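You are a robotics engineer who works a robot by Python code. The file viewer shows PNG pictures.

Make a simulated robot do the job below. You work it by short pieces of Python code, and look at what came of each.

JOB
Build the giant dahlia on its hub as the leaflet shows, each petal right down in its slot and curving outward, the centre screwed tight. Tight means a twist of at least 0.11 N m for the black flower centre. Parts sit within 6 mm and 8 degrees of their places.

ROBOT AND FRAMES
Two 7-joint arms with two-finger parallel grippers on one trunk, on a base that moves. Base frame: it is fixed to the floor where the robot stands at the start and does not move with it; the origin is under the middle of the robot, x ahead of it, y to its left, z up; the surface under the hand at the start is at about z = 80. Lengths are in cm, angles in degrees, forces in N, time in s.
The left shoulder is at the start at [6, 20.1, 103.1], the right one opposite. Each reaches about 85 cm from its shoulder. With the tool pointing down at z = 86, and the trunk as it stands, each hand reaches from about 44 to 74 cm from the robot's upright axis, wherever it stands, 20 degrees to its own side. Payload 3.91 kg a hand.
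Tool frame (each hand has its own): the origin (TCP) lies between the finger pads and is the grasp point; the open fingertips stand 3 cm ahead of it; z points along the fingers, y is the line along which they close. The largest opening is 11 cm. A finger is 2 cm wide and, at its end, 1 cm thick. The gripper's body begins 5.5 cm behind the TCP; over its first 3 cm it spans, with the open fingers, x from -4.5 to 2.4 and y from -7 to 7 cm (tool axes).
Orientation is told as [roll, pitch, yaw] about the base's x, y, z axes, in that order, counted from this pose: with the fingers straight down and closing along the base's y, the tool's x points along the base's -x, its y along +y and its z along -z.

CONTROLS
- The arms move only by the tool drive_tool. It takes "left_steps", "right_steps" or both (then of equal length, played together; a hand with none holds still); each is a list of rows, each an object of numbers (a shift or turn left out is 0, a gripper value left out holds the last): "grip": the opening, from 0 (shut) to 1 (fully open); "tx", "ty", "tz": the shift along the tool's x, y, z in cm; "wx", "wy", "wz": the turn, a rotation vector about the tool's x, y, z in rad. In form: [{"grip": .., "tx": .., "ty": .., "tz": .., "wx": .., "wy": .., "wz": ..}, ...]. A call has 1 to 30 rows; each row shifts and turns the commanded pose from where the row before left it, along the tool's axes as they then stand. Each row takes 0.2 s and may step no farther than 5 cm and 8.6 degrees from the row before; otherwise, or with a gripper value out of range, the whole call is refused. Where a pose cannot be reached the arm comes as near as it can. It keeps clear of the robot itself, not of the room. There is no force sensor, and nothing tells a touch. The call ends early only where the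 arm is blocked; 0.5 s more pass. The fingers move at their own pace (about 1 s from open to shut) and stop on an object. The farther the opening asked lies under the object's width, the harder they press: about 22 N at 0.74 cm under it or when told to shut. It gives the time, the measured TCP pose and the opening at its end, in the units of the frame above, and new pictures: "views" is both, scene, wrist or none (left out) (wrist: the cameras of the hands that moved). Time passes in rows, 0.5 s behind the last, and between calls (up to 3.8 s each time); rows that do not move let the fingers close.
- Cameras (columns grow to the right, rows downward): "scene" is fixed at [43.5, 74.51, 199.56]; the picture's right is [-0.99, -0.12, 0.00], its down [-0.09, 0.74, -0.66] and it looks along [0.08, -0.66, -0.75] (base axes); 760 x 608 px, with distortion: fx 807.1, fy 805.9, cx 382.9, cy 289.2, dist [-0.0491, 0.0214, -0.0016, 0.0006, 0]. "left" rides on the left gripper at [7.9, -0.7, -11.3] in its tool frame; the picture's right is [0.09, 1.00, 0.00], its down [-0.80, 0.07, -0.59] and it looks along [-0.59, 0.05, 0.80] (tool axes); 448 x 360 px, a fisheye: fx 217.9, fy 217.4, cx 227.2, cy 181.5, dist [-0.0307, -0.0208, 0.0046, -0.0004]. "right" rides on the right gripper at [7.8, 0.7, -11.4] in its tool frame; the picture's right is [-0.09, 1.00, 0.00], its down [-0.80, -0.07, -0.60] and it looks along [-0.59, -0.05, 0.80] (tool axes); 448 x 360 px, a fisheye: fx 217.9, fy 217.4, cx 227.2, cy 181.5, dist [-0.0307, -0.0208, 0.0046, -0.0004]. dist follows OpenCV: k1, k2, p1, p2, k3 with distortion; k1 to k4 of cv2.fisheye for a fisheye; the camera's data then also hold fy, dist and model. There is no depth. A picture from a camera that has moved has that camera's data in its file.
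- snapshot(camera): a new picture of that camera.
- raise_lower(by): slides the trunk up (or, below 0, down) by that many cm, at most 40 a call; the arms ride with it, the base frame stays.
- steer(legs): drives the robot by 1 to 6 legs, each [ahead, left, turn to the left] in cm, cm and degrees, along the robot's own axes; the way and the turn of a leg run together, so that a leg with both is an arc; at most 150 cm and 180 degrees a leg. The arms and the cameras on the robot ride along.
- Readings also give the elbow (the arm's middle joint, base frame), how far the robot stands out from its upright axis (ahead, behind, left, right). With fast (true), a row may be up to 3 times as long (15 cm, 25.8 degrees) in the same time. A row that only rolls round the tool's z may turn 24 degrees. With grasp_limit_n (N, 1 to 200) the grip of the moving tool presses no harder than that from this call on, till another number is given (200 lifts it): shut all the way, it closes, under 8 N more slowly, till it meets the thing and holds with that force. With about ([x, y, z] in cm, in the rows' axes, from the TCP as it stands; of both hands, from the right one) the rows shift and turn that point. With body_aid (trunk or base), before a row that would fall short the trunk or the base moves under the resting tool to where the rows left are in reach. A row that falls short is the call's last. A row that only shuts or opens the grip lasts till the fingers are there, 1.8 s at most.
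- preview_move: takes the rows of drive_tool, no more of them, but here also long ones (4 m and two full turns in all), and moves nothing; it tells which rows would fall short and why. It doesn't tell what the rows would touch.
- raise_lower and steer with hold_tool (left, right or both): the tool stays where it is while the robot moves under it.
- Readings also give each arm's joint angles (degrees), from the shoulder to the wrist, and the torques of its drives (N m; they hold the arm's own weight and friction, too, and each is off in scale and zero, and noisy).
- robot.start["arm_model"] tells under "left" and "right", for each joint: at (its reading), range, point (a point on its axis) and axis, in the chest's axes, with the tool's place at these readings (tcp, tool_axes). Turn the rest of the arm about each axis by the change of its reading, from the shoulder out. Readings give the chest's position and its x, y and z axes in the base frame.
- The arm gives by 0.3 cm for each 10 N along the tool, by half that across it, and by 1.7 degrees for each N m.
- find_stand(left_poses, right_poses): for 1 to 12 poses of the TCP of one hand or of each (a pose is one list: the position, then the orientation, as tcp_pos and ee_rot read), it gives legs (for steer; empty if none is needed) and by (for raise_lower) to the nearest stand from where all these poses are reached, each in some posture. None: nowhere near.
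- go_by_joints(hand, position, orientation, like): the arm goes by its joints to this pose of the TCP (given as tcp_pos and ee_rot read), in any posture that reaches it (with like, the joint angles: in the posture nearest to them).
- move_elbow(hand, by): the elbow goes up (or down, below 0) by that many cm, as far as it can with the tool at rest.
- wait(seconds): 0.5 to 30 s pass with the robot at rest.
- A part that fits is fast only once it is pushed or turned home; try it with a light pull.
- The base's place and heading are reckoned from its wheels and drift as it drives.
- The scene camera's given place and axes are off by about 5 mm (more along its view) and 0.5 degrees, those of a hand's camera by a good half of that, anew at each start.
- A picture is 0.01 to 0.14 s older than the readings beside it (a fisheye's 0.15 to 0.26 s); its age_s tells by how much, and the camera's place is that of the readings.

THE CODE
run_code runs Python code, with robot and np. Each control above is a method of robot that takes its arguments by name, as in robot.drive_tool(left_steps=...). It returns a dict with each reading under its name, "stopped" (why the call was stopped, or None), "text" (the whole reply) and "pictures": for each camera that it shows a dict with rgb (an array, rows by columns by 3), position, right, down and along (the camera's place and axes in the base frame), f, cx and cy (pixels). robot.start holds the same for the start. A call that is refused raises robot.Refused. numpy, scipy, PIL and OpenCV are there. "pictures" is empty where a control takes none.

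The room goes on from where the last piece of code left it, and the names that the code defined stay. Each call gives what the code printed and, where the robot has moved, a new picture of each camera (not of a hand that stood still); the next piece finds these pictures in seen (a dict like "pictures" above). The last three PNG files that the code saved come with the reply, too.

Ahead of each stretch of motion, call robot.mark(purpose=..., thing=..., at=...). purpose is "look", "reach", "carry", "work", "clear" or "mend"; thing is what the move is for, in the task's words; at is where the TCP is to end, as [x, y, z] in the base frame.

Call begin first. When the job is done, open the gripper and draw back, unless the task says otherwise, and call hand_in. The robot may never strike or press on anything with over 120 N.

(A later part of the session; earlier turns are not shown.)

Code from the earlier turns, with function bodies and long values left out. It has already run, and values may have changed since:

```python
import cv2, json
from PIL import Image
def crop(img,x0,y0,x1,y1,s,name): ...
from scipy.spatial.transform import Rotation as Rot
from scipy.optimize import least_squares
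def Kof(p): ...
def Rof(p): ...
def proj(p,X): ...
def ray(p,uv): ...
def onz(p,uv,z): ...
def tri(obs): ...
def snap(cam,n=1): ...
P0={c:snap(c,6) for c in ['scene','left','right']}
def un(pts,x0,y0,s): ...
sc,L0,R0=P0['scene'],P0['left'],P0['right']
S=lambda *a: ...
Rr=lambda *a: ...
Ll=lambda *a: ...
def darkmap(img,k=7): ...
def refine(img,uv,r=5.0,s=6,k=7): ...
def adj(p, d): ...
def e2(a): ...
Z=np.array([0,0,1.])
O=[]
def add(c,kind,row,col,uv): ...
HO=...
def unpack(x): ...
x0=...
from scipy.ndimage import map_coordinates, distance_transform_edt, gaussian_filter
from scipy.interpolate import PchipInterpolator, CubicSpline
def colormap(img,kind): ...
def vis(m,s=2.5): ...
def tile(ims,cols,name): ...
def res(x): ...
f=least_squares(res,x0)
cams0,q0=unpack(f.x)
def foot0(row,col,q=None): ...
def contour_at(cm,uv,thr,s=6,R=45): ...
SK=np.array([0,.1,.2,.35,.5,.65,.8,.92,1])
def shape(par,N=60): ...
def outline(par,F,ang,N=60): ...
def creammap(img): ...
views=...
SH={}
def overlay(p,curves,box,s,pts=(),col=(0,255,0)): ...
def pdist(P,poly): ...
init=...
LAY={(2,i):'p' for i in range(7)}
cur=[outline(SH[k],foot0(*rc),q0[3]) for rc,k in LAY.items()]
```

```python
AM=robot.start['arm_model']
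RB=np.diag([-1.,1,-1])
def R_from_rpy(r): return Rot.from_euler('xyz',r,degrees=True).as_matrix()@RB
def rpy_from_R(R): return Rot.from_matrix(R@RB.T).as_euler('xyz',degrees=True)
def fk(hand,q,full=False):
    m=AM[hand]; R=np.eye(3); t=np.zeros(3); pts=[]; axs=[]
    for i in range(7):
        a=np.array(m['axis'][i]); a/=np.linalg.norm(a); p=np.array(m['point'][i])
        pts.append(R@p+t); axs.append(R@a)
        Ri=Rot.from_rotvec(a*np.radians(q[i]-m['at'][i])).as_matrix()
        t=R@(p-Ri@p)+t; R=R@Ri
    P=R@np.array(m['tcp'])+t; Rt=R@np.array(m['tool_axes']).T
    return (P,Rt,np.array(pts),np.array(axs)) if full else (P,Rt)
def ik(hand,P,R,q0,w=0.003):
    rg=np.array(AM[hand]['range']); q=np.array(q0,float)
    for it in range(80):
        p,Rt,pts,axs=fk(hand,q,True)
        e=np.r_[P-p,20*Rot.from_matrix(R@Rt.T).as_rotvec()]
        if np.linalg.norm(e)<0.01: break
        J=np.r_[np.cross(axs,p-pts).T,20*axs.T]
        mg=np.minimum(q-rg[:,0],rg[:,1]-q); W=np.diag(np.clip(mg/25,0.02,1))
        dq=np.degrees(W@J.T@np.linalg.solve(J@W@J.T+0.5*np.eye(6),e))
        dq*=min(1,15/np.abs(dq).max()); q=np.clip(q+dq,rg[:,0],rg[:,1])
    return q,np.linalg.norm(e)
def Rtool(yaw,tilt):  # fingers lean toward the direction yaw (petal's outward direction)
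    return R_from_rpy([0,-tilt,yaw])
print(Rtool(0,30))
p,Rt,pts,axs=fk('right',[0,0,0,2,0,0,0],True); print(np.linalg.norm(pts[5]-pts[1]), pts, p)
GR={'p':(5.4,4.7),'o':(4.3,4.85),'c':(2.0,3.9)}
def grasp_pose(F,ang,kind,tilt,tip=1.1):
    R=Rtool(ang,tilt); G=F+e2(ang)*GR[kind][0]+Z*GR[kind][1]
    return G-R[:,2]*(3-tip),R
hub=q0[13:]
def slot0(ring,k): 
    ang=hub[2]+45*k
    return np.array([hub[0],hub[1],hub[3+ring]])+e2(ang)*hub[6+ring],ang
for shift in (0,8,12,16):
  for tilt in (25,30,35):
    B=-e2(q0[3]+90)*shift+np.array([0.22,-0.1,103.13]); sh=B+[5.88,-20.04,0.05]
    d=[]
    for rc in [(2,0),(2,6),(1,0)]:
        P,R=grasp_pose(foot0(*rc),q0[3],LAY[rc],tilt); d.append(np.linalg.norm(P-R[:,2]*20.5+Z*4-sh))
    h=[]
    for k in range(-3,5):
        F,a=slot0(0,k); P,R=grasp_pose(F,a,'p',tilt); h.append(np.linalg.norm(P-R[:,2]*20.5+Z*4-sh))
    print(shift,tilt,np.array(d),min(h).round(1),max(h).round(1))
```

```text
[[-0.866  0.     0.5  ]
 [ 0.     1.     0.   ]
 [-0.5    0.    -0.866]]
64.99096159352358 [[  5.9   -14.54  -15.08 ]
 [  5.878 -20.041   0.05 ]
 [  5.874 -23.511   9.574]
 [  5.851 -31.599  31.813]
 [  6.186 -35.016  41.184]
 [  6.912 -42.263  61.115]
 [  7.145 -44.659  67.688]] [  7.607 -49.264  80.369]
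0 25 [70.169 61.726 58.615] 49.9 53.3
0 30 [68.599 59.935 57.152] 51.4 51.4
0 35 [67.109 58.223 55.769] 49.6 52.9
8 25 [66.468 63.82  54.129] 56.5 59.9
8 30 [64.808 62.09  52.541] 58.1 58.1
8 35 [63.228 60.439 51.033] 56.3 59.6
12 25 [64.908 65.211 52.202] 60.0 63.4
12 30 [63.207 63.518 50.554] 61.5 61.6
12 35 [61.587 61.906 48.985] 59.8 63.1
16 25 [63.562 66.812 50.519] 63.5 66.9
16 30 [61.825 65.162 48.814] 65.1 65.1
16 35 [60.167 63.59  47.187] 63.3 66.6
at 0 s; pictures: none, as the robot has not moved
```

```python
nT=e2(q0[3]); tT=e2(q0[3]+90)
def uvz(X): X=np.atleast_2d(X); return np.c_[X@nT,X@tT,X[:,2]]
c0=cams0[0]
print('floor pts',uvz(onz(c0,un([(522,378),(500,378)],420,270,3.5),0)))
print('table edge',uvz(onz(c0,un([(570,40),(290,620),(5,1150)],420,270,3.5),80)))
for z in (8,20): print('base',z,uvz(onz(c0,un([(345,850),(375,790),(420,752),(480,737),(310,1000),(325,925)],420,270,3.5),z)))
print('drawer bits',[ (z,uvz(onz(c0,un([(520,290),(375,610),(110,1180)],420,270,3.5),z))[:,0]) for z in (10,30,50,65)])
print('leaflet top', tri([(c0,np.array([243,203.])),(cams0[2],np.array([1172/3,660/3]))]))
print('leaflet bottom',uvz(onz(c0,[[326,329],[193,510]],80)))
d=ray(c0,[243,203])[0]; t=(5.8-c0['position']@tT)/(d@tT); print('top corner',uvz(c0['position']+t*d))
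B=-tT*11+np.array([0.22,-0.1,103.13+7])
qs=np.array(AM['right']['at'])
def chk(P,R,q):
    q,e=ik('right',P-B,R,q); return q,e
for tilt in (33,):
    P,R=grasp_pose(foot0(1,6),q0[3],'p',tilt); qa,e=chk(P,R,qs); print(qa,e)
    for rc in [(2,6),(2,0)]:
        P,R=grasp_pose(foot0(*rc),q0[3],'p',tilt); print(rc,chk(P,R,qa),chk(P+Z*8,R,qa))
    P,R=grasp_pose(*slot0(0,0),'p',tilt); qh,e=chk(P,R,qa)
    for sg in (1,-1):
        q=qh.copy()
        for k in np.arange(0,sg*5.1,sg*.25):
            P,R=grasp_pose(*slot0(0,k),'p',tilt); q,e=chk(P,R,q)
            if k==int(k): print(k,q.round(0),round(e,2))
```

```text
floor pts [[ 31.599 -65.255   0.   ]
 [ 33.277 -64.362   0.   ]]
table edge [[ 29.904 -28.524  80.   ]
 [ 29.301  14.055  80.   ]
 [ 29.869  43.61   80.   ]]
base 8 [[ 27.833 -13.043   8.   ]
 [ 27.696 -18.569   8.   ]
 [ 25.886 -23.067   8.   ]
 [ 22.354 -26.356   8.   ]
 [ 25.66   -1.234   8.   ]
 [ 26.887  -6.949   8.   ]]
base 20 [[ 26.928  -6.872  20.   ]
 [ 26.8   -12.05   20.   ]
 [ 25.103 -16.267  20.   ]
 [ 21.792 -19.349  20.   ]
 [ 24.891   4.197  20.   ]
 [ 26.041  -1.16   20.   ]]
drawer bits [(10, array([33.918, 33.209, 32.443])), (30, array([31.751, 31.117, 30.431])), (50, array([29.583, 29.024, 28.419])), (65, array([27.957, 27.454, 26.91 ]))]
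leaflet top (array([ 65.882,  -9.957, 107.781]), [array([65.6, 60.6]), array([-16.6,  57.3])])
leaflet bottom [[68.72   6.208 80.   ]
 [68.31  48.265 80.   ]]
top corner [[ 84.058   5.8   105.239]]
[-11.858  60.833 -12.476  78.61  -63.594  24.793  79.606] 0.00028821302976866464
(2, 6) (array([  2.333,  78.06 ,   5.725,  34.71 , -51.576,  42.66 ,  44.497]), np.float64(0.00025921030812154483)) (array([  0.262,  70.829,   7.227,  35.388, -49.117,  49.343,  40.855]), np.float64(0.0004478772287115841))
(2, 0) (array([ 53.758,  68.443,  39.522,  31.881, -45.495,  43.003, -14.211]), np.float64(0.00059236047639666)) (array([ 51.436,  60.308,  35.353,  32.61 , -39.182,  48.926, -14.372]), np.float64(0.0005528552797151494))
0.0 [-38.  84.  -1.  47. -54.  52.  82.] 0.0
1.0 [-31.  84.  15.  48. -56.  36.  37.] 0.01
2.0 [-21.  89.  41.  48. -51.  43. -22.] 0.01
3.0 [-18.  94.  55.  45. -46.  66. -69.] 0.0
4.0 [ -19.   96.   58.   41.  -47.   92. -108.] 0.0
5.0 [ -22.   95.   52.   39.  -57.  109. -151.] 0.0
0.0 [-38.  84.  -1.  47. -54.  52.  82.] 0.0
-1.0 [-40.  86.  -6.  43. -44.  75. 115.] 0.0
-2.0 [-39.  87.  -6.  40. -27.  95. 151.] 0.0
-3.0 [-54.  98. -63.  39.  49. 107. 172.] 0.0
-4.0 [-60. 101. -74.  46.  83. 104. 172.] 14.18
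-5.0 [-64.  89. -56.  56.  84.  73. 172.] 28.03
at 0 s; pictures: none, as the robot has not moved
```

```python
LAST=dict(robot.start)
def meas(hand,r=None):
    r=LAST if r is None else r
    return np.array(r[hand+'_tcp_pos'],float),R_from_rpy(r[hand+'_ee_rot'])
def keep(r):
    for k,v in r.items():
        if k not in('pictures','text'): LAST[k]=v
    return r
d=-tT*11
robot.mark(purpose='reach',thing='purple petals',at=[31.39+d[0],-40.83+d[1],121])
r=keep(robot.steer(legs=[[float(d[0]),float(d[1]),0]])); print(r['text'])
r=keep(robot.raise_lower(by=8)); print(r['text'])
P1={c:snap(c,4) for c in ['scene','left','right']}; RD1=dict(LAST)
```

```text
time_s: 1.5
left_tcp_pos: [33.5, -14.81, 109.3]
left_ee_rot: [0.1, 0.1, 0.1]
left_opening: 11.02
left_joint angles: [-48.1, 29.4, -3.3, 84.8, -12.6, 80.6, 48.7]
left_joint torques: [-3.22, -9.33, 1.32, -6.98, -0.06, 0.06, -0.01]
left_elbow: [12.78, 8.47, 134.78]
right_tcp_pos: [27.46, -51.02, 112.93]
right_ee_rot: [0.2, 0.1, 0.2]
right_opening: 11.01
right_joint angles: [21.9, -7.4, 2.1, 93.4, -18.5, 87.2, -20.0]
right_joint torques: [-0.88, -6.53, 2.5, -5.21, 0.08, 0.13, -0.02]
right_elbow: [-2.16, -40.43, 135.08]
trunk travel left (down, up): [-47.5, 11.5]
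robot x, y, heading: [-3.7, -10.15, 0.1]
stands out: [42.8, 28.7, 29.8, 47.9]
chest position: [-3.9, -10.46, 103.06]
chest axes: [[1.0, 0.0035, -0.0011], [-0.0035, 1.0, 0.0013], [0.0011, -0.0013, 1.0]]
time_s: 3.1
left_tcp_pos: [33.56, -14.66, 117.17]
left_ee_rot: [0.1, 0.1, 0.1]
left_opening: 11.02
left_joint angles: [-48.0, 29.5, -3.2, 84.7, -12.6, 80.6, 48.7]
left_joint torques: [-3.24, -9.22, 1.55, -6.89, 0.12, 0.08, -0.08]
left_elbow: [13.23, 8.51, 142.89]
right_tcp_pos: [27.55, -51.07, 120.9]
right_ee_rot: [0.1, 0.2, 0.2]
right_opening: 11.01
right_joint angles: [22.0, -7.4, 2.1, 93.4, -18.5, 87.1, -20.0]
right_joint torques: [-1.3, -6.26, 2.66, -5.32, 0.04, 0.21, -0.01]
right_elbow: [-1.87, -40.22, 143.01]
trunk travel left (down, up): [-55.5, 3.5]
robot x, y, heading: [-3.7, -10.14, 0.1]
stands out: [42.9, 28.7, 29.8, 47.9]
chest position: [-3.79, -10.36, 111.06]
chest axes: [[1.0, 0.0037, -0.0012], [-0.0037, 1.0, 0.001], [0.0012, -0.001, 1.0]]
scene frame diff 0.8047394390581717
left frame diff 6.176942791005291
right frame diff 5.609817294973545
at 3 s; pictures: scene, right, left
```

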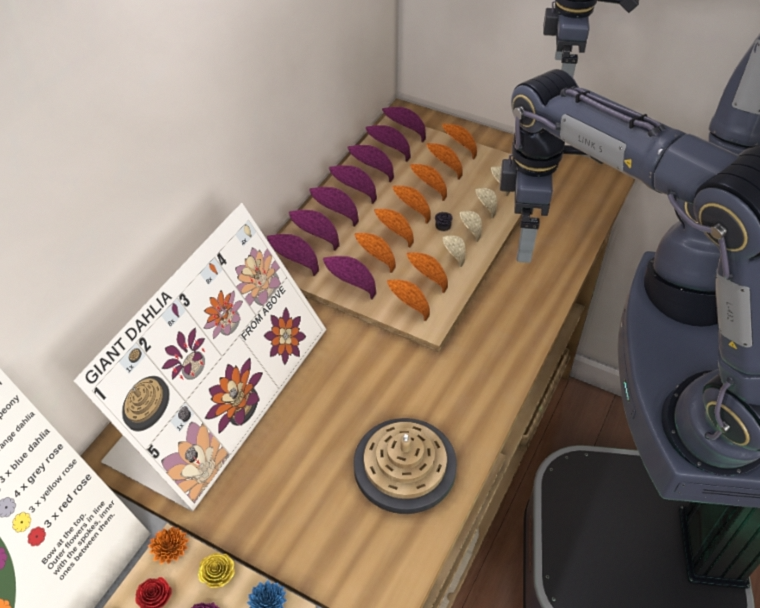

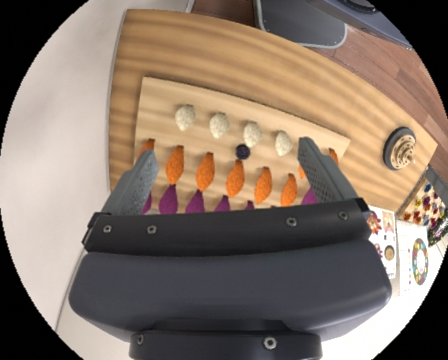

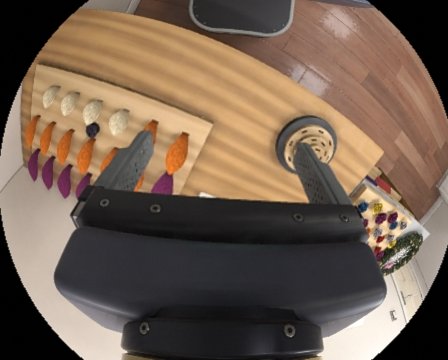

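```python
CMD={h:meas(h) for h in ('left','right')}
def rows_from(poses,start,grips=None):
    P,R=start; rows=[]
    for i,(Pn,Rn) in enumerate(poses):
        t=R.T@(Pn-P); w=Rot.from_matrix(R.T@Rn).as_rotvec()
        row=dict(tx=float(t[0]),ty=float(t[1]),tz=float(t[2]),wx=float(w[0]),wy=float(w[1]),wz=float(w[2]))
        if grips is not None and grips[i] is not None: row['grip']=float(grips[i])
        rows.append(row); P,R=Pn,Rn
    return rows
def state(P,R,yaw_near=0):
    r=rpy_from_R(R); y=r[2]+360*np.round((yaw_near-r[2])/360)
    return np.r_[P,r[0],r[1],y]
def pose(s): return np.array(s[:3]),R_from_rpy(s[3:6])
def plan(states,v=4.0,w=8.0,n=None,ease=True):
    A=np.array(states,float)
    def cost(a,b): return max(np.linalg.norm(b[:3]-a[:3])/v,np.degrees(Rot.from_matrix(pose(a)[1].T@pose(b)[1]).magnitude())/w,abs(b[5]-a[5])/w,1e-4)
    T=np.r_[0,np.cumsum([cost(a,b) for a,b in zip(A,A[1:])])]
    f=PchipInterpolator(T,A); tt=np.linspace(0,T[-1],301); D=f(tt)
    C=np.r_[0,np.cumsum([max(np.linalg.norm(b[:3]-a[:3])/v,np.degrees(Rot.from_matrix(pose(a)[1].T@pose(b)[1]).magnitude())/w,1e-9) for a,b in zip(D,D[1:])])]
    N=max(int(np.ceil(C[-1]+(1.0 if ease and C[-1]>2 else 0))),1) if n is None else n
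    wt=np.ones(N)
    if ease and N>=4: wt[0]=.6; wt[-1]=.4
    u=np.cumsum(wt)/wt.sum()*C[-1]
    return [f(x) for x in np.interp(u,C,tt)]
PRE=7
def pick_state(rc,tilt,up=0,F=None,ang=None):
    F=foot0(*rc) if F is None else F; ang=q0[3] if ang is None else ang
    P,R=grasp_pose(F,ang,LAY[rc],tilt); return np.r_[P+Z*up,0,-tilt,ang]
TILT=32
sR=state(*CMD['right']); sL=state(*CMD['left'])
gR=pick_state((1,6),TILT,6)
H0=np.array([hub[0],hub[1],0])
gL=np.r_[H0+e2(100)*25+Z*96,0,-55,-80]
pl=plan([sL,np.r_[36,22,110,0,-25,-40],gL]); print(len(pl))
pr=plan([sR,np.r_[42,-40,110,0,-16,-10],gR],n=len(pl))
rl=rows_from([pose(s) for s in pl],CMD['left']); rr=rows_from([pose(s) for s in pr],CMD['right'],np.linspace(1,7.4/11,len(pr)))
r=robot.preview_move(left_steps=rl,right_steps=rr); print(r['text']); print(r.keys())
print(np.array(pl)[:,:3].T,np.array(pr)[:,:3].T)
print(ik('left',gL[:3]-LAST['chest position'],pose(gL)[1],LAST['left_joint angles']))
```

```text
17
every row is in reach
dict_keys(['stopped', 'text', 'every row is in reach', 'pictures'])
[[ 33.567  33.612  33.7    33.834  34.019  34.259  34.562  34.941  35.413  35.967  36.745  37.854  39.155  40.567  42.035  43.516  44.105]
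 [-12.294  -8.355  -4.424  -0.507   3.387   7.251  11.073  14.837  18.517  21.828  24.497  26.714  28.568  30.104  31.347  32.306  32.612]
 [117.146 116.995 116.705 116.269 115.682 114.935 114.015 112.904 111.573 110.087 108.396 106.371 104.148 101.807  99.402  96.972  96.   ]] [[ 28.775  30.829  32.901  34.992  37.104  39.238  41.394  43.571  45.757  47.955  50.163  52.382  54.613  56.856  59.111  61.378  62.288]
 [-50.02  -48.298 -46.618 -44.982 -43.397 -41.867 -40.398 -38.986 -37.609 -36.268 -34.967 -33.707 -32.491 -31.323 -30.205 -29.139 -28.729]
 [119.991 118.46  116.909 115.334 113.736 112.113 110.465 108.793 107.105 105.401 103.682 101.946 100.194  98.424  96.638  94.834  94.108]]
(array([  39.698,   49.558,   -8.905,   62.721,   35.898,   89.866, -135.512]), np.float64(6.286666295207711e-05))
at 3 s; pictures: scene
```

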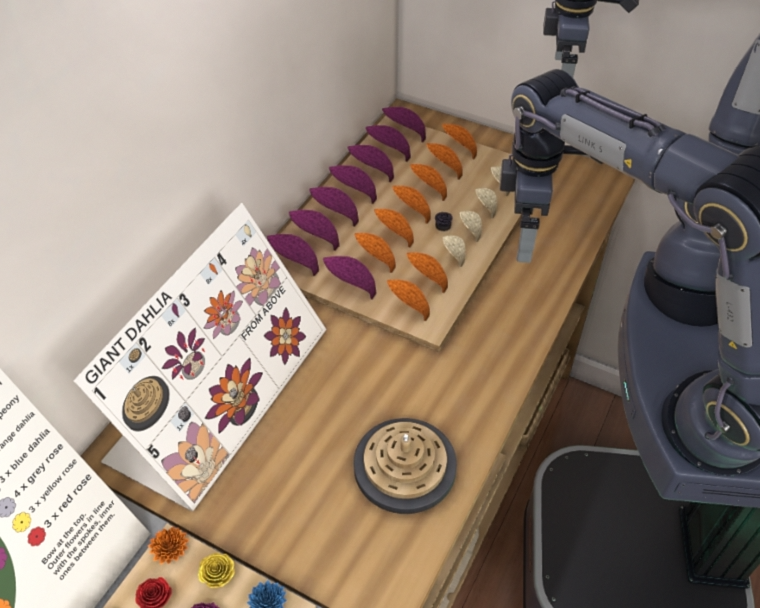

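```python
LOG=[]
def drive(hand,states,grips=None,views=None,**kw):
    poses=[pose(s) for s in states]; rows=rows_from(poses,CMD[hand],grips); r=None
    for i in range(0,len(rows),30):
        a={hand+'_steps':rows[i:i+30]}; a.update(kw)
        if views: a['views']=views
        r=keep(robot.drive_tool(**a))
        if r['stopped']:
            print('STOPPED',r['stopped']); print(r['text']); CMD[hand]=meas(hand); return r
    CMD[hand]=poses[-1]; ST[hand]=np.array(states[-1]); return r
def err(hand):
    P,R=meas(hand); Pc,Rc=CMD[hand]
    return np.round(P-Pc,2),np.round(np.degrees(Rot.from_matrix(R@Rc.T).as_rotvec()),2)
def show(hand='right'): print('t',LAST['time_s'],'err',*err(hand),'open',LAST[hand+'_opening'],'q',LAST[hand+'_joint angles'],'tq',LAST[hand+'_joint torques'],'chest',LAST['chest position'])
robot.mark(purpose='reach',thing='purple petal',at=[float(v) for v in pick_state((1,6),TILT)[:3]])
r=keep(robot.drive_tool(left_steps=rl,right_steps=rr)); print(r['text'])
CMD['left']=pose(pl[-1]); CMD['right']=pose(pr[-1]); ST={'left':pl[-1],'right':pr[-1]}
show('left'); show()
P2={c:snap(c,4) for c in ['scene','left','right']}; RD2=dict(LAST)
cur=[outline(SH[k],foot0(*rc),q0[3]) for rc,k in LAY.items()]
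Image.fromarray(overlay(P2['right'],cur,(0,0,448,260),3.2)).save('a.png')
```

```text
time_s: 8.1
left_tcp_pos: [43.73, 32.54, 95.99]
left_ee_rot: [-0.3, -55.0, -79.6]
left_opening: 11.02
left_joint angles: [31.5, 50.7, -25.2, 64.1, 46.4, 94.1, -141.2]
left_joint torques: [-4.99, -16.89, 0.33, -4.88, 0.56, 0.67, -0.05]
left_elbow: [24.2, 30.45, 126.41]
right_tcp_pos: [62.29, -28.66, 94.52]
right_ee_rot: [-0.2, -32.2, -21.2]
right_opening: 7.37
right_joint angles: [-9.1, 53.5, -4.7, 79.5, -61.8, 32.8, 72.9]
right_joint torques: [-5.37, -17.54, 2.14, -4.02, -0.22, -0.12, -0.06]
right_elbow: [28.76, -33.16, 131.63]
left joints allow a turn about the tool's z of: [40.0, -320.0]
right joints allow a turn about the tool's z of: [180.0, -250.0]
trunk travel left (down, up): [-55.5, 3.5]
robot x, y, heading: [-3.7, -10.14, 0.1]
stands out: [70.0, 28.7, 65.1, 29.2]
chest position: [-3.69, -10.17, 111.14]
chest axes: [[1.0, 0.0037, -0.0024], [-0.0037, 1.0, -0.0008], [0.0024, 0.0009, 1.0]]
t 8.1 err [-0.37 -0.07 -0.01] [-0.03  0.17  0.15] open 11.02 q [31.5, 50.7, -25.2, 64.1, 46.4, 94.1, -141.2] tq [-4.99, -16.89, 0.33, -4.88, 0.56, 0.67, -0.05] chest [-3.69, -10.17, 111.14]
t 8.1 err [0.   0.07 0.41] [-0.23 -0.12  0.02] open 7.37 q [-9.1, 53.5, -4.7, 79.5, -61.8, 32.8, 72.9] tq [-5.37, -17.54, 2.14, -4.02, -0.22, -0.12, -0.06] chest [-3.69, -10.17, 111.14]
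scene frame diff 0.8053569367497692
left frame diff 12.216679067460317
right frame diff 7.342193700396826
at 8 s; pictures: scene, right, left, a.png
```

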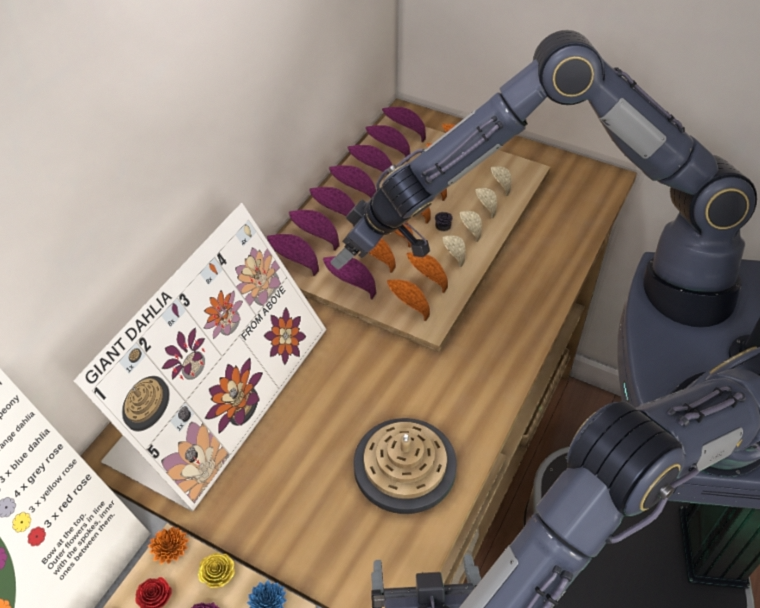

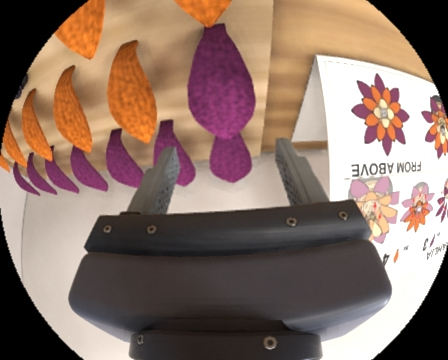

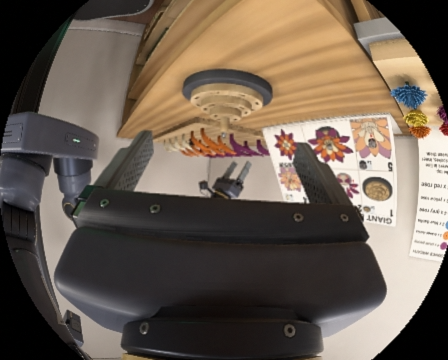

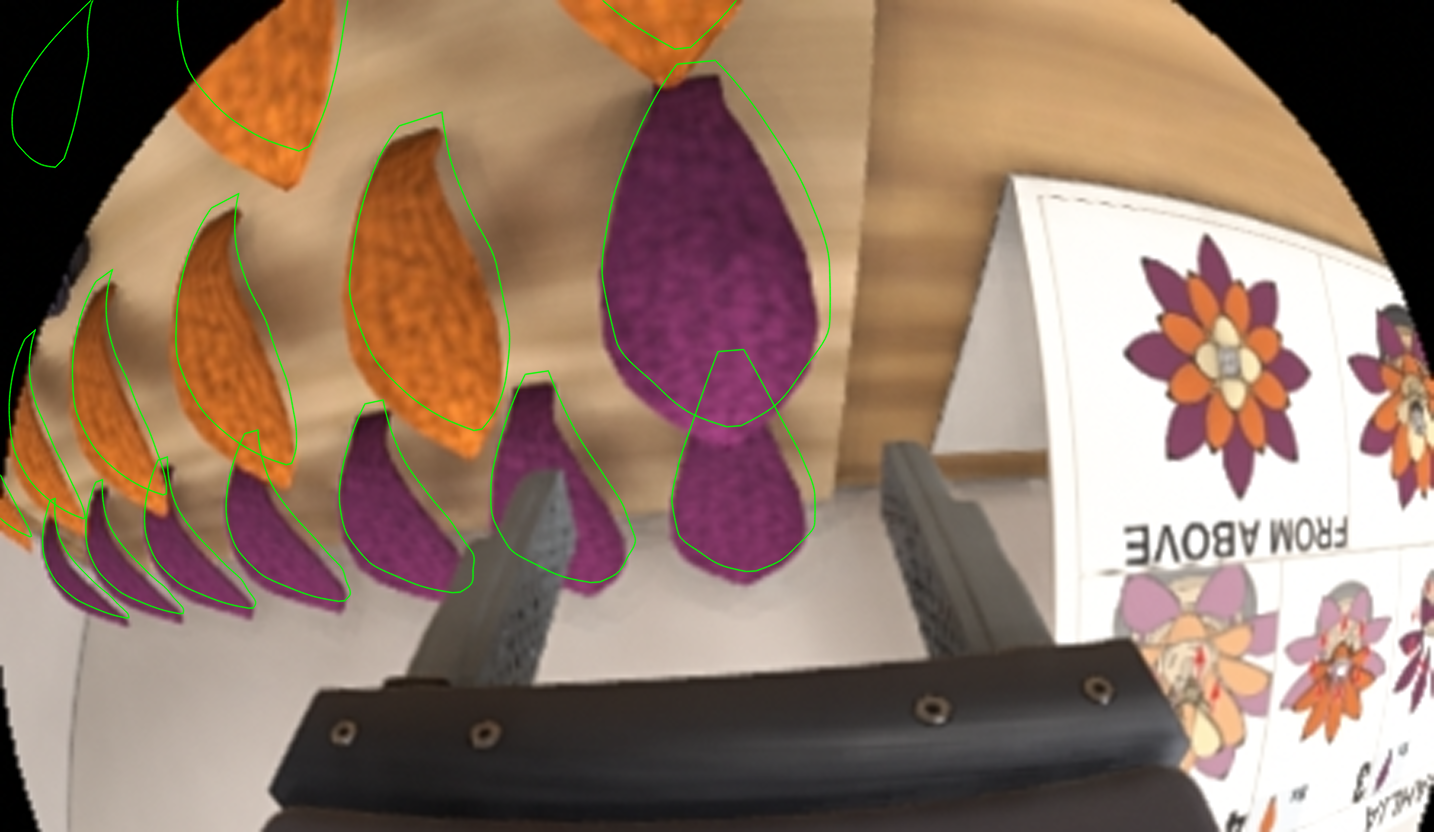

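```python
r=robot.snapshot(camera='right'); print(r['text']); print({k:v for k,v in r['pictures']['right'].items() if k!='rgb'})
print({k:v for k,v in P2['right'].items() if k!='rgb'})
P2={c:snap(c,5) for c in ['scene','left','right']}
Image.fromarray(overlay(P2['right'],cur,(0,0,448,260),3.2)).save('a.png')
crop(P2['left']['rgb'],170,55,290,165,9,'b.png')
crop(P2['right']['rgb'],320,50,448,260,6,'c.png')
```

```text
taken
{'position': array([ 50.68, -23.5 ,  99.98]), 'right': array([0.431, 0.901, 0.046]), 'down': array([ 0.31 , -0.196,  0.93 ]), 'along': array([ 0.847, -0.387, -0.364]), 'f': 217.9, 'cx': 227.2, 'cy': 181.5, 'fy': 217.4, 'dist': array([-0.031, -0.021,  0.005, -0.   ]), 'model': 'fisheye', 'age_s': 0.226}
{'position': array([ 50.68, -23.5 ,  99.98]), 'right': array([0.431, 0.901, 0.046]), 'down': array([ 0.31 , -0.196,  0.93 ]), 'along': array([ 0.847, -0.387, -0.364]), 'f': 217.9, 'cx': 227.2, 'cy': 181.5, 'fy': 217.4, 'dist': array([-0.031, -0.021,  0.005, -0.   ]), 'model': 'fisheye', 'age_s': 0.226}
scene frame diff 0.8032909164358264
left frame diff 8.281041253306878
right frame diff 1.7459470072751322
at 8 s; pictures: a.png, b.png, c.png
```

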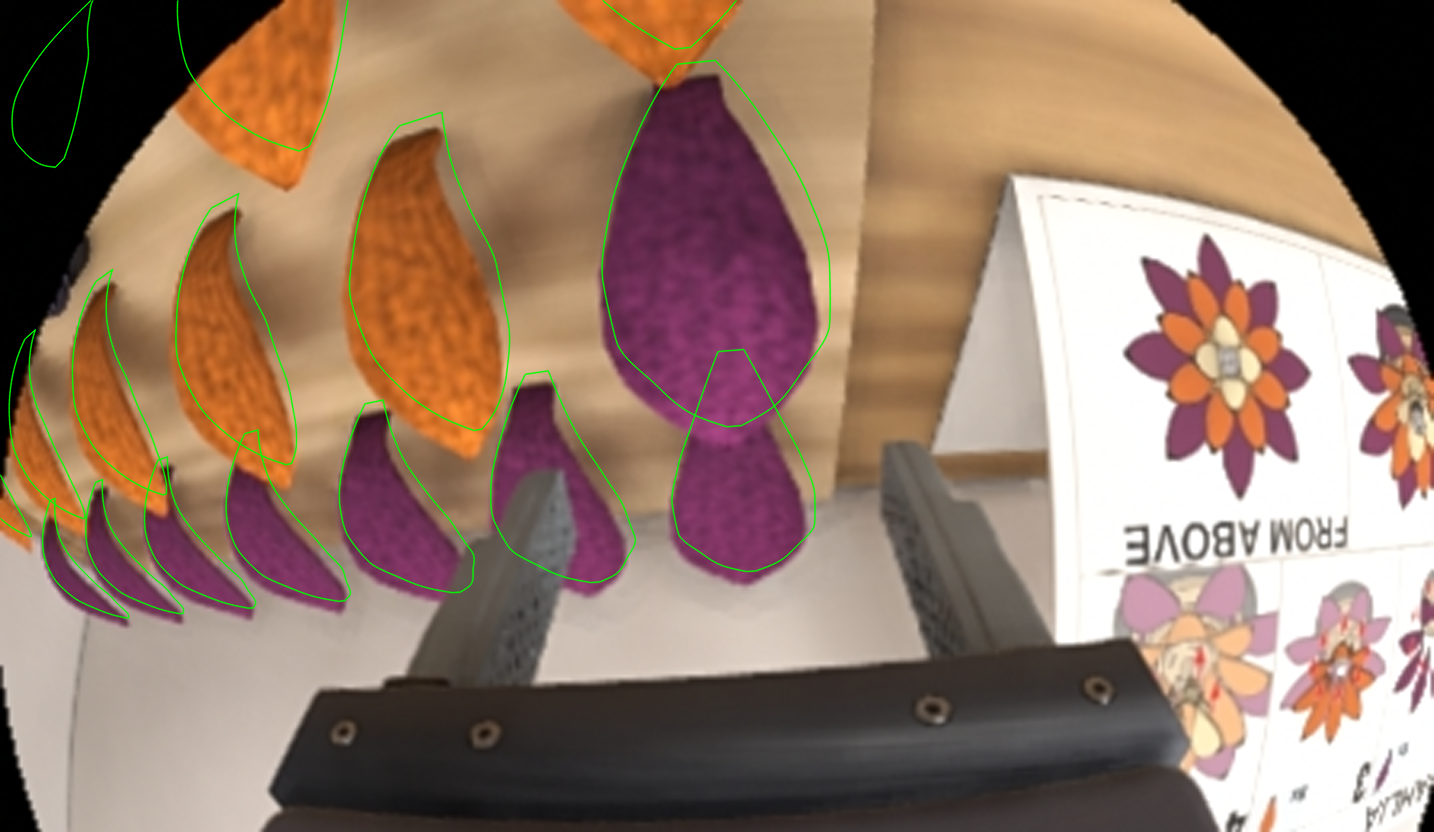

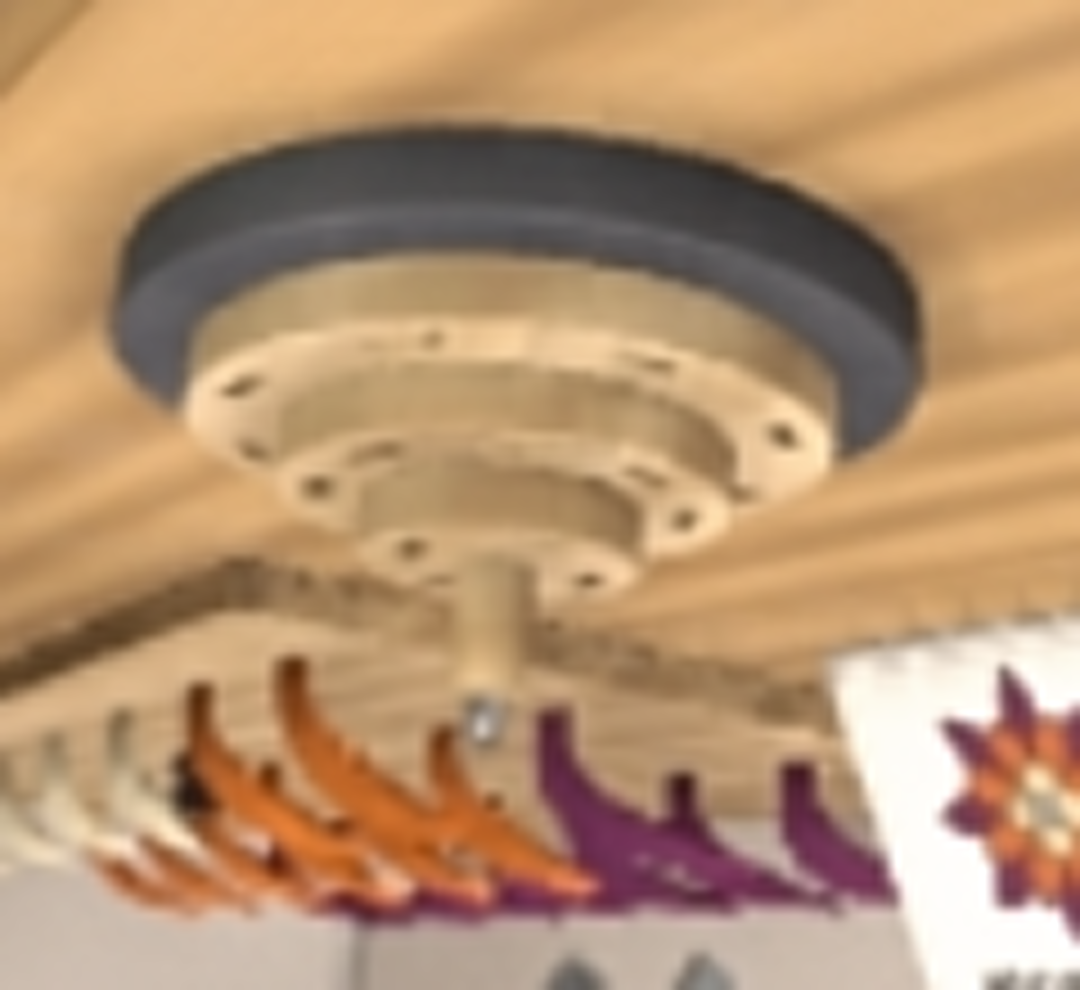

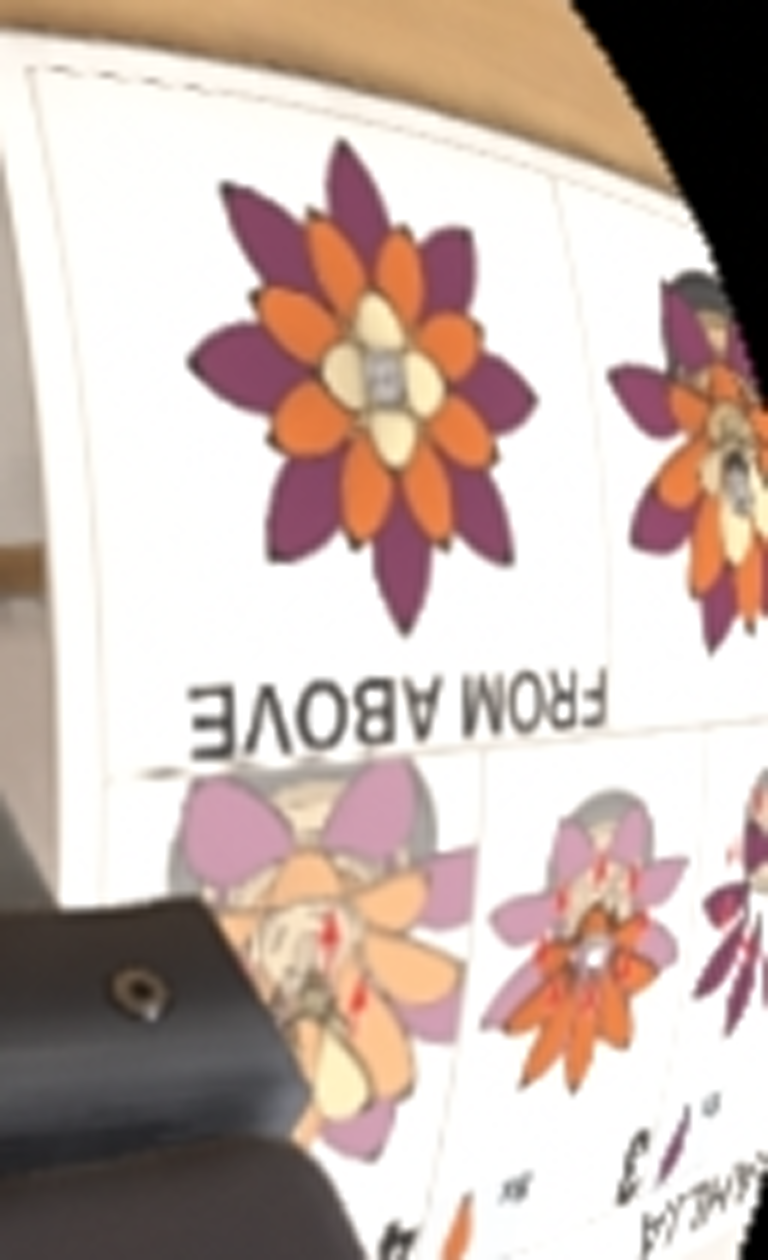

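```python
NOM={'right':(np.array([7.8,0.7,-11.4]),),'left':(np.array([7.9,-0.7,-11.3]),)}
def cam_tool(p,hand,rd):
    P,R=meas(hand,rd); return R.T@(p['position']-P),Rof(p)@R
for nm,PP,rd in (('0',P0,robot.start),('1',P1,RD1),('2',P2,RD2)):
    c,Rc=cam_tool(PP['right'],'right',rd); print(c,Rc.ravel())
def adjc(p,d):
    # correction in the camera's own axes: shift (cm), rotation (deg)
    q=dict(p); R=Rof(p); q['position']=p['position']+R.T@d[:3]
    Rn=Rot.from_rotvec(np.radians(d[3:6])).as_matrix().T@R
    q['right'],q['down'],q['along']=Rn; return q
def klass(rgb,kind):
    f=rgb.astype(np.float32)+1; r,g,b=f[...,0],f[...,1],f[...,2]
    if kind=='p': return ((b-g)/(r+g+b)>0.035)&(r>g*1.35)
    if kind=='o': return ((r-b)/(r+b)>0.52)&(g/r<0.62)
    if kind=='c': return (g/r>0.88)&(b/r<0.88)&(b/r>0.6)&(r>80)
def samp(img,uv):
    sh=uv.shape[:-1]; m=uv.reshape(-1,2)
    return np.stack([map_coordinates(img[...,c].astype(np.float32),[m[:,1],m[:,0]],order=1,mode='nearest') for c in range(3)],-1).reshape(*sh,3)
def edges(img,poly,kind,rng=4.0,closed=True,gap=1.75):
    # poly: projected outline (N,2); returns normals, found points, ok
    t=np.roll(poly,-1,0)-np.roll(poly,1,0); t/=np.linalg.norm(t,axis=1)[:,None]+1e-9
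    area=np.sum(poly[:,0]*np.roll(poly[:,1],-1)-poly[:,1]*np.roll(poly[:,0],-1))
    n=np.c_[t[:,1],-t[:,0]]*np.sign(area)
    st=.25; G=int(gap/st); s=np.arange(-rng-gap,rng+gap+1e-6,st)
    pr=samp(img,poly[:,None]+s[None,:,None]*n[:,None]); cl=klass(pr,kind)
    lin=(pr/255)**1.0
    ok=np.zeros(len(poly),bool); off=np.zeros(len(poly))
    for i in range(len(poly)):
        if not(3<poly[i,0]<img.shape[1]-4 and 3<poly[i,1]<img.shape[0]-4): continue
        j=np.arange(G,len(s)-G); d=np.linalg.norm(lin[i,j+3]-lin[i,j-3],axis=1)*(cl[i,j-G]&~cl[i,j+G])
        if d.max()<0.06: continue
        k=j[d.argmax()]; ci,co=lin[i,k-G],lin[i,k+G]
        if co.sum()<0.15: continue
        a=(lin[i,k-G:k+G+1]-ci)@(co-ci)/((co-ci)@(co-ci))
        m=np.where((a[:-1]<.5)&(a[1:]>=.5))[0]
        if len(m)==0: continue
        m=m[np.abs(m-G).argmin()]; off[i]=s[k-G+m]+st*(.5-a[m])/(a[m+1]-a[m]); ok[i]=True
    return n,poly+off[:,None]*n,ok
def occl_ok(p,uv,rd_open,hand):
    # mask of the gripper in a hand picture
    return (uv[:,1]<135)|((uv[:,1]<195)&((uv[:,0]<85)))|((uv[:,1]<190)&(np.abs(uv[:,0]-227)<rd_open*5))
VIEWS=[('scene',P1['scene'],0),('scene',P0['scene'],0),('right',P0['right'],1),('left',P0['left'],1),('right',P1['right'],0),('left',P1['left'],0),('right',P2['right'],0)]
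VIEWS.pop(1)
SH['c']=np.array([7.6,5,15,32,58,68,.65,.85,1.2,1.75,2.15,2.2,1.7,1.0,.2])
def unp(x,nv):
    return dict(scene=x[0:6],left=x[6:12],right=x[12:18]),x[18:25],{k:x[25+15*i:40+15*i] for i,k in enumerate('poc')},x[70:73],x[73:73+6*nv].reshape(-1,6)
def vcam(v,cc,drift,dv):
    p=adjc(v[1],cc[v[0]]+dv)
    if v[2]:
        Rz=Rot.from_euler('z',drift[2],degrees=True).as_matrix(); p['position']=Rz@p['position']+[drift[0],drift[1],0]
        for k in('right','down','along'): p[k]=Rz@p[k]
    return p
X=np.r_[np.zeros(18),q0[:7]+[0.4,-0.3,0,0,0,0,0],SH['p'],SH['o'],SH['c'],np.zeros(3),np.zeros(6*len(VIEWS))]
Xp=X.copy(); NP=26
def gfit(X,VIEWS,rngs):
  for rng in rngs:
    cc,g,sh,dr,dv=unp(X,len(VIEWS)); obs=[]
    for vi,v in enumerate(VIEWS):
        p=vcam(v,cc,dr,dv[vi]); ids=[];N=[];Q=[]
        for li,(rc,k) in enumerate(LAY.items()):
            if rc in (v[3] if len(v)>3 else ()): continue
            uv=proj(p,outline(sh[k],foot0(*rc,g),g[3],NP))
            size=np.ptp(uv,axis=0).min()
            n,pt,ok=edges(p['rgb'],uv,k,min(rng,max(size/5,1.5)))
            if v[0]!='scene': ok&=occl_ok(p,uv,7,v[0])|(k!='c')
            ok[[0,-1]]=False
            ids+=list(li*2*NP+np.where(ok)[0]); N+=list(n[ok]); Q+=list(pt[ok])
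        obs.append((np.array(ids),np.array(N),np.array(Q)))
    def rs(x):
        cc,g,sh,dr,dv=unp(x,len(VIEWS)); base={k:outline(sh[k],np.zeros(3),g[3],NP) for k in 'poc'}
        A=np.concatenate([base[k]+foot0(*rc,g) for rc,k in LAY.items()]); r=[]
        for vi,v in enumerate(VIEWS):
            p=vcam(v,cc,dr,dv[vi]); ids,N,Q=obs[vi]; d=np.linalg.norm(A[ids]-p['position'],axis=1)
            r.append((((proj(p,A[ids])-Q)*N).sum(1)+0.1*p['f']/d)/1.0)
        pri=np.r_[x[:6]/[.4,.4,.6,.35,.35,.35],x[6:18]/([.2]*3+[.25]*3)[0],(x[25:70]-Xp[25:70])/np.tile([1]+[10]*5+[.3]*9,3),dr/[.2,.2,.15],(dv/([.04]*3+[.1]*3)).ravel()]
        return np.r_[np.concatenate(r),pri]
    f=least_squares(rs,X,loss='soft_l1',f_scale=.5,max_nfev=12); X=f.x
    print(rng,[len(o[0]) for o in obs],np.median(np.abs(f.fun)))
  return X
X=gfit(X,VIEWS,[6,4,2.5,2])
cc,g1,sh,dr,dv=unp(X,len(VIEWS)); print(cc,g1,dr,dv,sep='\n')
for k in 'poc': print(k,sh[k]); print(np.c_[shape(sh[k],61)][::5].T)
cur=[outline(sh[k],foot0(*rc,g1),g1[3]) for rc,k in LAY.items()]
Image.fromarray(overlay(vcam(VIEWS[-1],cc,dr,dv[-1]),cur,(0,0,300,210),4.5)).save('a.png')
```

```text
[  7.82   0.79 -11.38] [-0.088  0.996 -0.001 -0.802 -0.071 -0.593 -0.591 -0.052  0.805]
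[  7.797   0.697 -11.352] [-0.088  0.996  0.001 -0.801 -0.07  -0.595 -0.593 -0.053  0.804]
[  7.829   0.573 -11.385] [-0.088  0.996 -0.002 -0.8   -0.072 -0.595 -0.593 -0.051  0.804]
6 [870, 531, 626, 563, 616, 567] 0.24737505149707806
4 [942, 545, 645, 565, 663, 574] 0.20234809338411924
2.5 [949, 537, 657, 563, 665, 572] 0.18792668132808393
2 [953, 533, 670, 555, 670, 580] 0.18346073940638769
{'scene': array([ 0.271, -0.378,  0.475,  0.002, -0.327,  0.261]), 'left': array([ 0.035,  0.086, -0.384, -0.818, -0.001,  0.004]), 'right': array([-0.059, -0.205, -0.315, -0.192,  0.085,  0.172])}
[ 30.112 -67.854  82.898 -21.468   7.972  11.496  24.44 ]
[ 0.048 -0.234  0.007]
[[ 0.002 -0.002  0.001  0.    -0.013  0.012]
 [-0.003  0.011 -0.018 -0.03   0.048  0.036]
 [-0.001 -0.005  0.012  0.015  0.118  0.014]
 [ 0.     0.002  0.014  0.019  0.038  0.041]
 [ 0.003  0.008 -0.019 -0.063 -0.123 -0.013]
 [ 0.001 -0.022 -0.002 -0.015 -0.192 -0.062]]
p [12.575 -1.501 34.71  65.241 83.327 92.339  0.766  1.098  1.638  2.301  2.762  2.789  2.122  1.249  0.418]
[[ 0.     0.175  0.689  1.432  2.324  3.29   4.295  5.321  6.36   7.404  8.451  9.499 10.547]
 [ 0.766  1.031  1.456  1.878  2.238  2.562  2.762  2.783  2.776  2.419  1.919  1.278  0.418]
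 [ 0.     1.027  1.936  2.67   3.218  3.622  3.918  4.127  4.266  4.35   4.385  4.378  4.344]
 [-1.501 20.319 37.845 52.477 63.634 70.693 76.255 80.6   83.932 86.828 89.343 91.255 92.339]]
o [10.449 -2.47  33.84  51.918 71.015 82.376  0.865  1.065  1.371  1.868  2.231  2.145  1.635  0.893  0.18 ]
[[ 0.     0.146  0.571  1.136  1.778  2.48   3.233  4.023  4.84   5.675  6.522  7.378  8.24 ]
 [ 0.865  1.025  1.263  1.539  1.819  2.077  2.231  2.201  2.121  1.855  1.468  0.917  0.18 ]
 [ 0.     0.853  1.609  2.272  2.859  3.373  3.81   4.174  4.475  4.722  4.922  5.082  5.209]
 [-2.47  20.984 35.983 44.353 50.675 56.877 62.675 67.728 71.734 75.16  78.187 80.648 82.376]]
c [ 6.926 -0.321 13.755 21.107 73.005 68.283  0.444  1.024  1.448  1.754  2.16   2.144  1.642  0.962  0.274]
[[ 0.     0.044  0.164  0.324  0.508  0.742  1.106  1.598  2.144  2.696  3.247  3.795  4.336]
 [ 0.444  0.94   1.333  1.564  1.717  1.971  2.16   2.155  2.132  1.864  1.486  0.985  0.274]
 [ 0.     0.575  1.139  1.694  2.241  2.767  3.212  3.511  3.695  3.864  4.036  4.217  4.418]
 [-0.321  8.722 14.581 17.327 20.217 30.001 49.236 67.125 73.004 72.895 72.326 70.917 68.283]]
at 8 s; pictures: a.png
```

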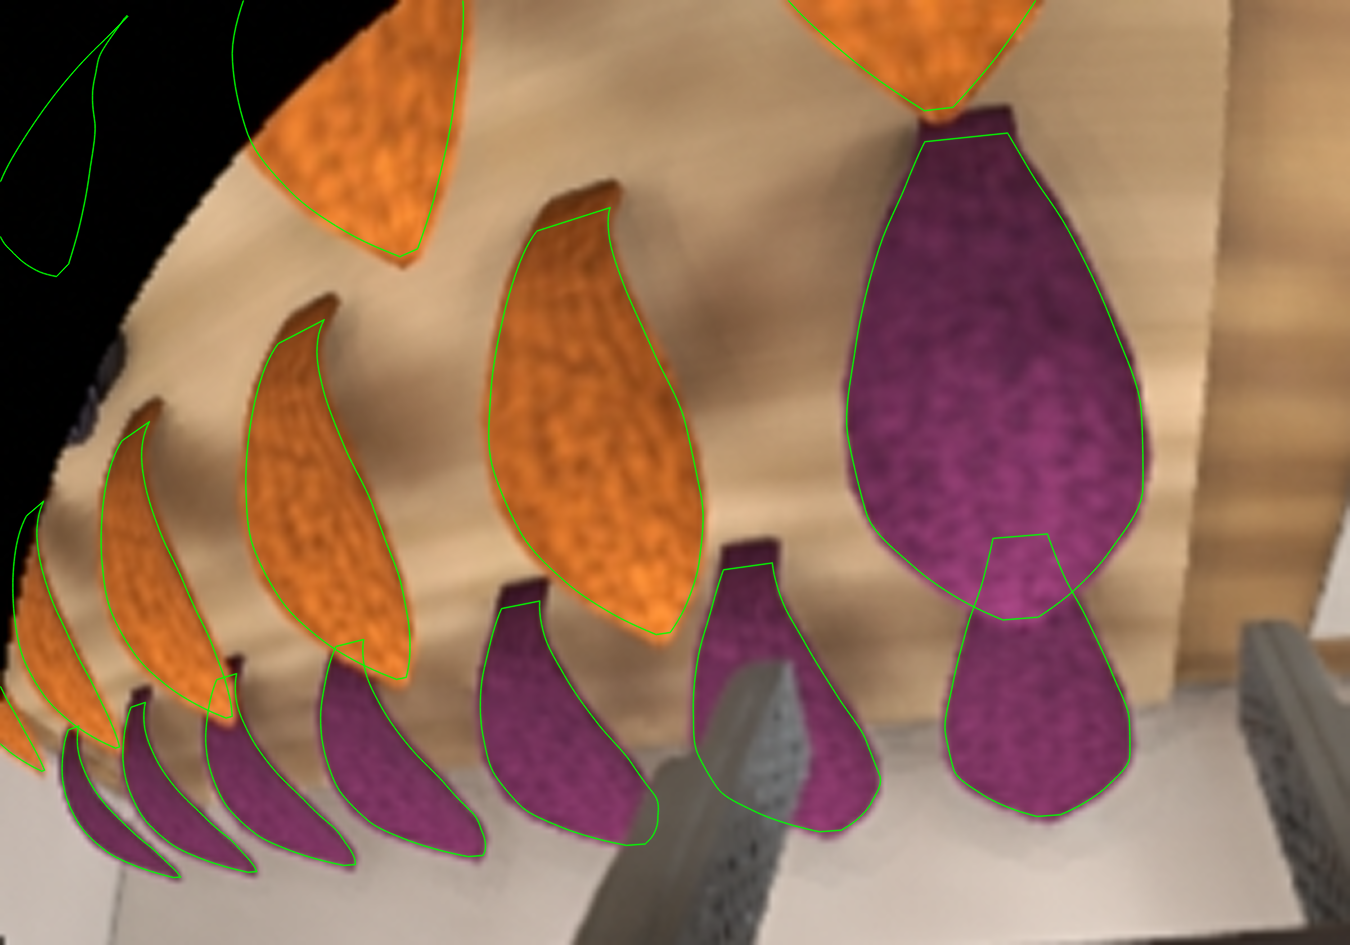

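```python
NECK=0.6
def shape(par,N=60):
    L=par[0]; ph=par[1:6]; w=par[6:15]
    s=np.linspace(0,1,N); phi=np.radians(PchipInterpolator([0,.15,.35,.65,1],ph)(s))
    a=np.r_[0,np.cumsum(np.sin((phi[1:]+phi[:-1])/2))]*L/(N-1); h=NECK+np.r_[0,np.cumsum(np.cos((phi[1:]+phi[:-1])/2))]*L/(N-1)
    return a,CubicSpline(SK,w,bc_type='natural')(s),h,np.degrees(phi)
def outline_l(par,N=26,tab=0.0):
    a,w,h,_=shape(par,N); w0=w[0]
    Lf=np.c_[a,w,h]; Rt=np.c_[a,-w,h][::-1]
    bot=np.array([[0,-w0,(NECK-tab)/2],[0,-w0,-tab+.1],[0,-w0/2,-tab+.1],[0,0,-tab+.1],[0,w0/2,-tab+.1],[0,w0,-tab+.1],[0,w0,(NECK-tab)/2]])
    return np.r_[Lf,Rt,bot]
def Rz(a): return Rot.from_euler('z',a,degrees=True).as_matrix()
def outline(par,F,ang,N=26,tab=0.): return F+outline_l(par,N,tab)@Rz(ang).T
def gfit(X,VIEWS,rngs):
  M=2*NP+7
  for rng in rngs:
    cc,g,sh,dr,dv=unp(X,len(VIEWS)); obs=[]
    for vi,v in enumerate(VIEWS):
        p=vcam(v,cc,dr,dv[vi]); ids=[];N=[];Q=[]
        for li,(rc,k) in enumerate(LAY.items()):
            if rc in (v[3] if len(v)>3 else ()): continue
            uv=proj(p,outline(sh[k],foot0(*rc,g),g[3],NP))
            size=np.ptp(uv,axis=0).min()
            n,pt,ok=edges(p['rgb'],uv,k,min(rng,max(size/5,1.5)))
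            if v[0]!='scene': ok&=occl_ok(p,uv,7,v[0])|(k!='c')
            else: ok[-6:-1]=False
            ok[[-2,-6]]=False
            if k=='c': ok&=outline_l(sh[k],NP)[:,2]>2.0
            ids+=list(li*M+np.where(ok)[0]); N+=list(n[ok]); Q+=list(pt[ok])
        obs.append((np.array(ids),np.array(N),np.array(Q)))
    def rs(x):
        cc,g,sh,dr,dv=unp(x,len(VIEWS)); base={k:outline(sh[k],np.zeros(3),g[3],NP) for k in 'poc'}
        A=np.concatenate([base[k]+foot0(*rc,g) for rc,k in LAY.items()]); r=[]
        for vi,v in enumerate(VIEWS):
            p=vcam(v,cc,dr,dv[vi]); ids,N,Q=obs[vi]; d=np.linalg.norm(A[ids]-p['position'],axis=1)
            r.append((((proj(p,A[ids])-Q)*N).sum(1)+0.1*p['f']/d)/1.0)
        pri=np.r_[x[:6]/[.4,.4,.6,.35,.35,.35],x[6:18]/(([.2]*3+[.25]*3)*2),(x[25:70]-Xp[25:70])/np.tile([1]+[2]+[10]*4+[.05]+[.3]*8,3),dr/[.2,.2,.15],(dv/([.04]*3+[.1]*3)).ravel()]
        return np.r_[np.concatenate(r),pri]
    f=least_squares(rs,X,loss='soft_l1',f_scale=.5,max_nfev=12); X=f.x
    print(rng,[len(o[0]) for o in obs],np.median(np.abs(f.fun)))
  return X
X[20]=82.0
for i in range(3): X[25+15*i]+=0.3; X[26+15*i]=0; X[31+15*i]=0.75
Xp=X.copy(); Xp[55:70]=[7.3,0,20,38,58,68,.75,.95,1.3,1.8,2.15,2.15,1.65,1.0,.25]; X[55:70]=Xp[55:70]
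X=gfit(X,VIEWS,[4,3,2,2])
cc,g1,sh,dr,dv=unp(X,len(VIEWS)); print(cc,g1,dr,dv,sep='\n')
for k in 'poc': print(k,sh[k]); print(np.c_[shape(sh[k],61)][::5].T)
cur=[outline(sh[k],foot0(*rc,g1),g1[3]) for rc,k in LAY.items()]
Image.fromarray(overlay(vcam(VIEWS[-1],cc,dr,dv[-1]),cur,(0,0,300,210),4.5)).save('a.png')
Image.fromarray(overlay(vcam(VIEWS[0],cc,dr,dv[0]),cur,(340,150,530,335),6)).save('b.png')
```

```text
4 [995, 570, 720, 597, 723, 627] 0.21009694080320665
3 [992, 558, 712, 586, 711, 629] 0.17879311460279582
2 [979, 559, 709, 582, 703, 616] 0.17046075460222626
2 [980, 558, 711, 581, 700, 618] 0.16983912338042298
{'scene': array([ 0.407, -0.434,  0.285, -0.02 , -0.345,  0.205]), 'left': array([ 0.018,  0.174, -0.48 , -0.671,  0.016,  0.006]), 'right': array([-0.068, -0.17 , -0.412, -0.097,  0.102,  0.156])}
[ 29.943 -67.819  81.928 -21.451   7.975  11.518  24.501]
[ 0.043 -0.218  0.011]
[[ 0.002 -0.002  0.001 -0.002 -0.013  0.011]
 [-0.001  0.011 -0.017 -0.022  0.038  0.028]
 [-0.003 -0.008  0.015  0.023  0.133  0.015]
 [ 0.002  0.004  0.014  0.019  0.039  0.05 ]
 [ 0.004  0.012 -0.025 -0.07  -0.096 -0.014]
 [-0.004 -0.03  -0.002 -0.01  -0.178 -0.092]]
p [13.031 -0.438 28.211 63.998 82.913 93.539  0.808  0.983  1.507  2.24   2.739  2.771  2.158  1.222  0.408]
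[[ 0.     0.144  0.577  1.27   2.165  3.158  4.195  5.256  6.331  7.413  8.498  9.584 10.668]
 [ 0.808  0.93   1.313  1.777  2.168  2.5    2.739  2.831  2.736  2.434  1.937  1.254  0.408]
 [ 0.6    1.673  2.665  3.496  4.106  4.543  4.865  5.094  5.248  5.338  5.369  5.351  5.297]
 [-0.438 15.686 31.384 48.323 62.181 69.793 75.516 79.967 83.598 86.869 89.741 92.027 93.539]]
o [10.843 -0.397 27.081 50.67  69.907 83.192  0.825  0.989  1.269  1.795  2.197  2.17   1.685  0.928  0.229]
[[ 0.     0.126  0.48   0.998  1.636  2.355  3.128  3.941  4.782  5.645  6.522  7.41   8.305]
 [ 0.825  0.955  1.164  1.44   1.736  2.01   2.197  2.24   2.139  1.899  1.511  0.954  0.229]
 [ 0.6    1.492  2.321  3.06   3.698  4.246  4.712  5.106  5.435  5.705  5.919  6.085  6.21 ]
 [-0.397 16.115 29.468 40.382 49.203 55.962 61.666 66.52  70.702 74.503 77.928 80.862 83.192]]
c [ 7.36  -0.045 17.032 12.024 72.992 68.905  0.75   0.938  1.341  1.715  2.042  2.201  1.721  1.012  0.321]
[[ 0.     0.072  0.239  0.407  0.546  0.697  1.006  1.503  2.081  2.668  3.253  3.836  4.413]
 [ 0.75   0.89   1.204  1.499  1.682  1.857  2.042  2.19   2.18   1.94   1.556  1.037  0.321]
 [ 0.6    1.208  1.798  2.388  2.985  3.579  4.104  4.458  4.659  4.839  5.022  5.212  5.421]
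 [-0.045 12.765 16.934 14.528 12.122 19.718 42.508 65.298 72.992 72.897 72.405 71.184 68.905]]
at 8 s; pictures: a.png, b.png
```

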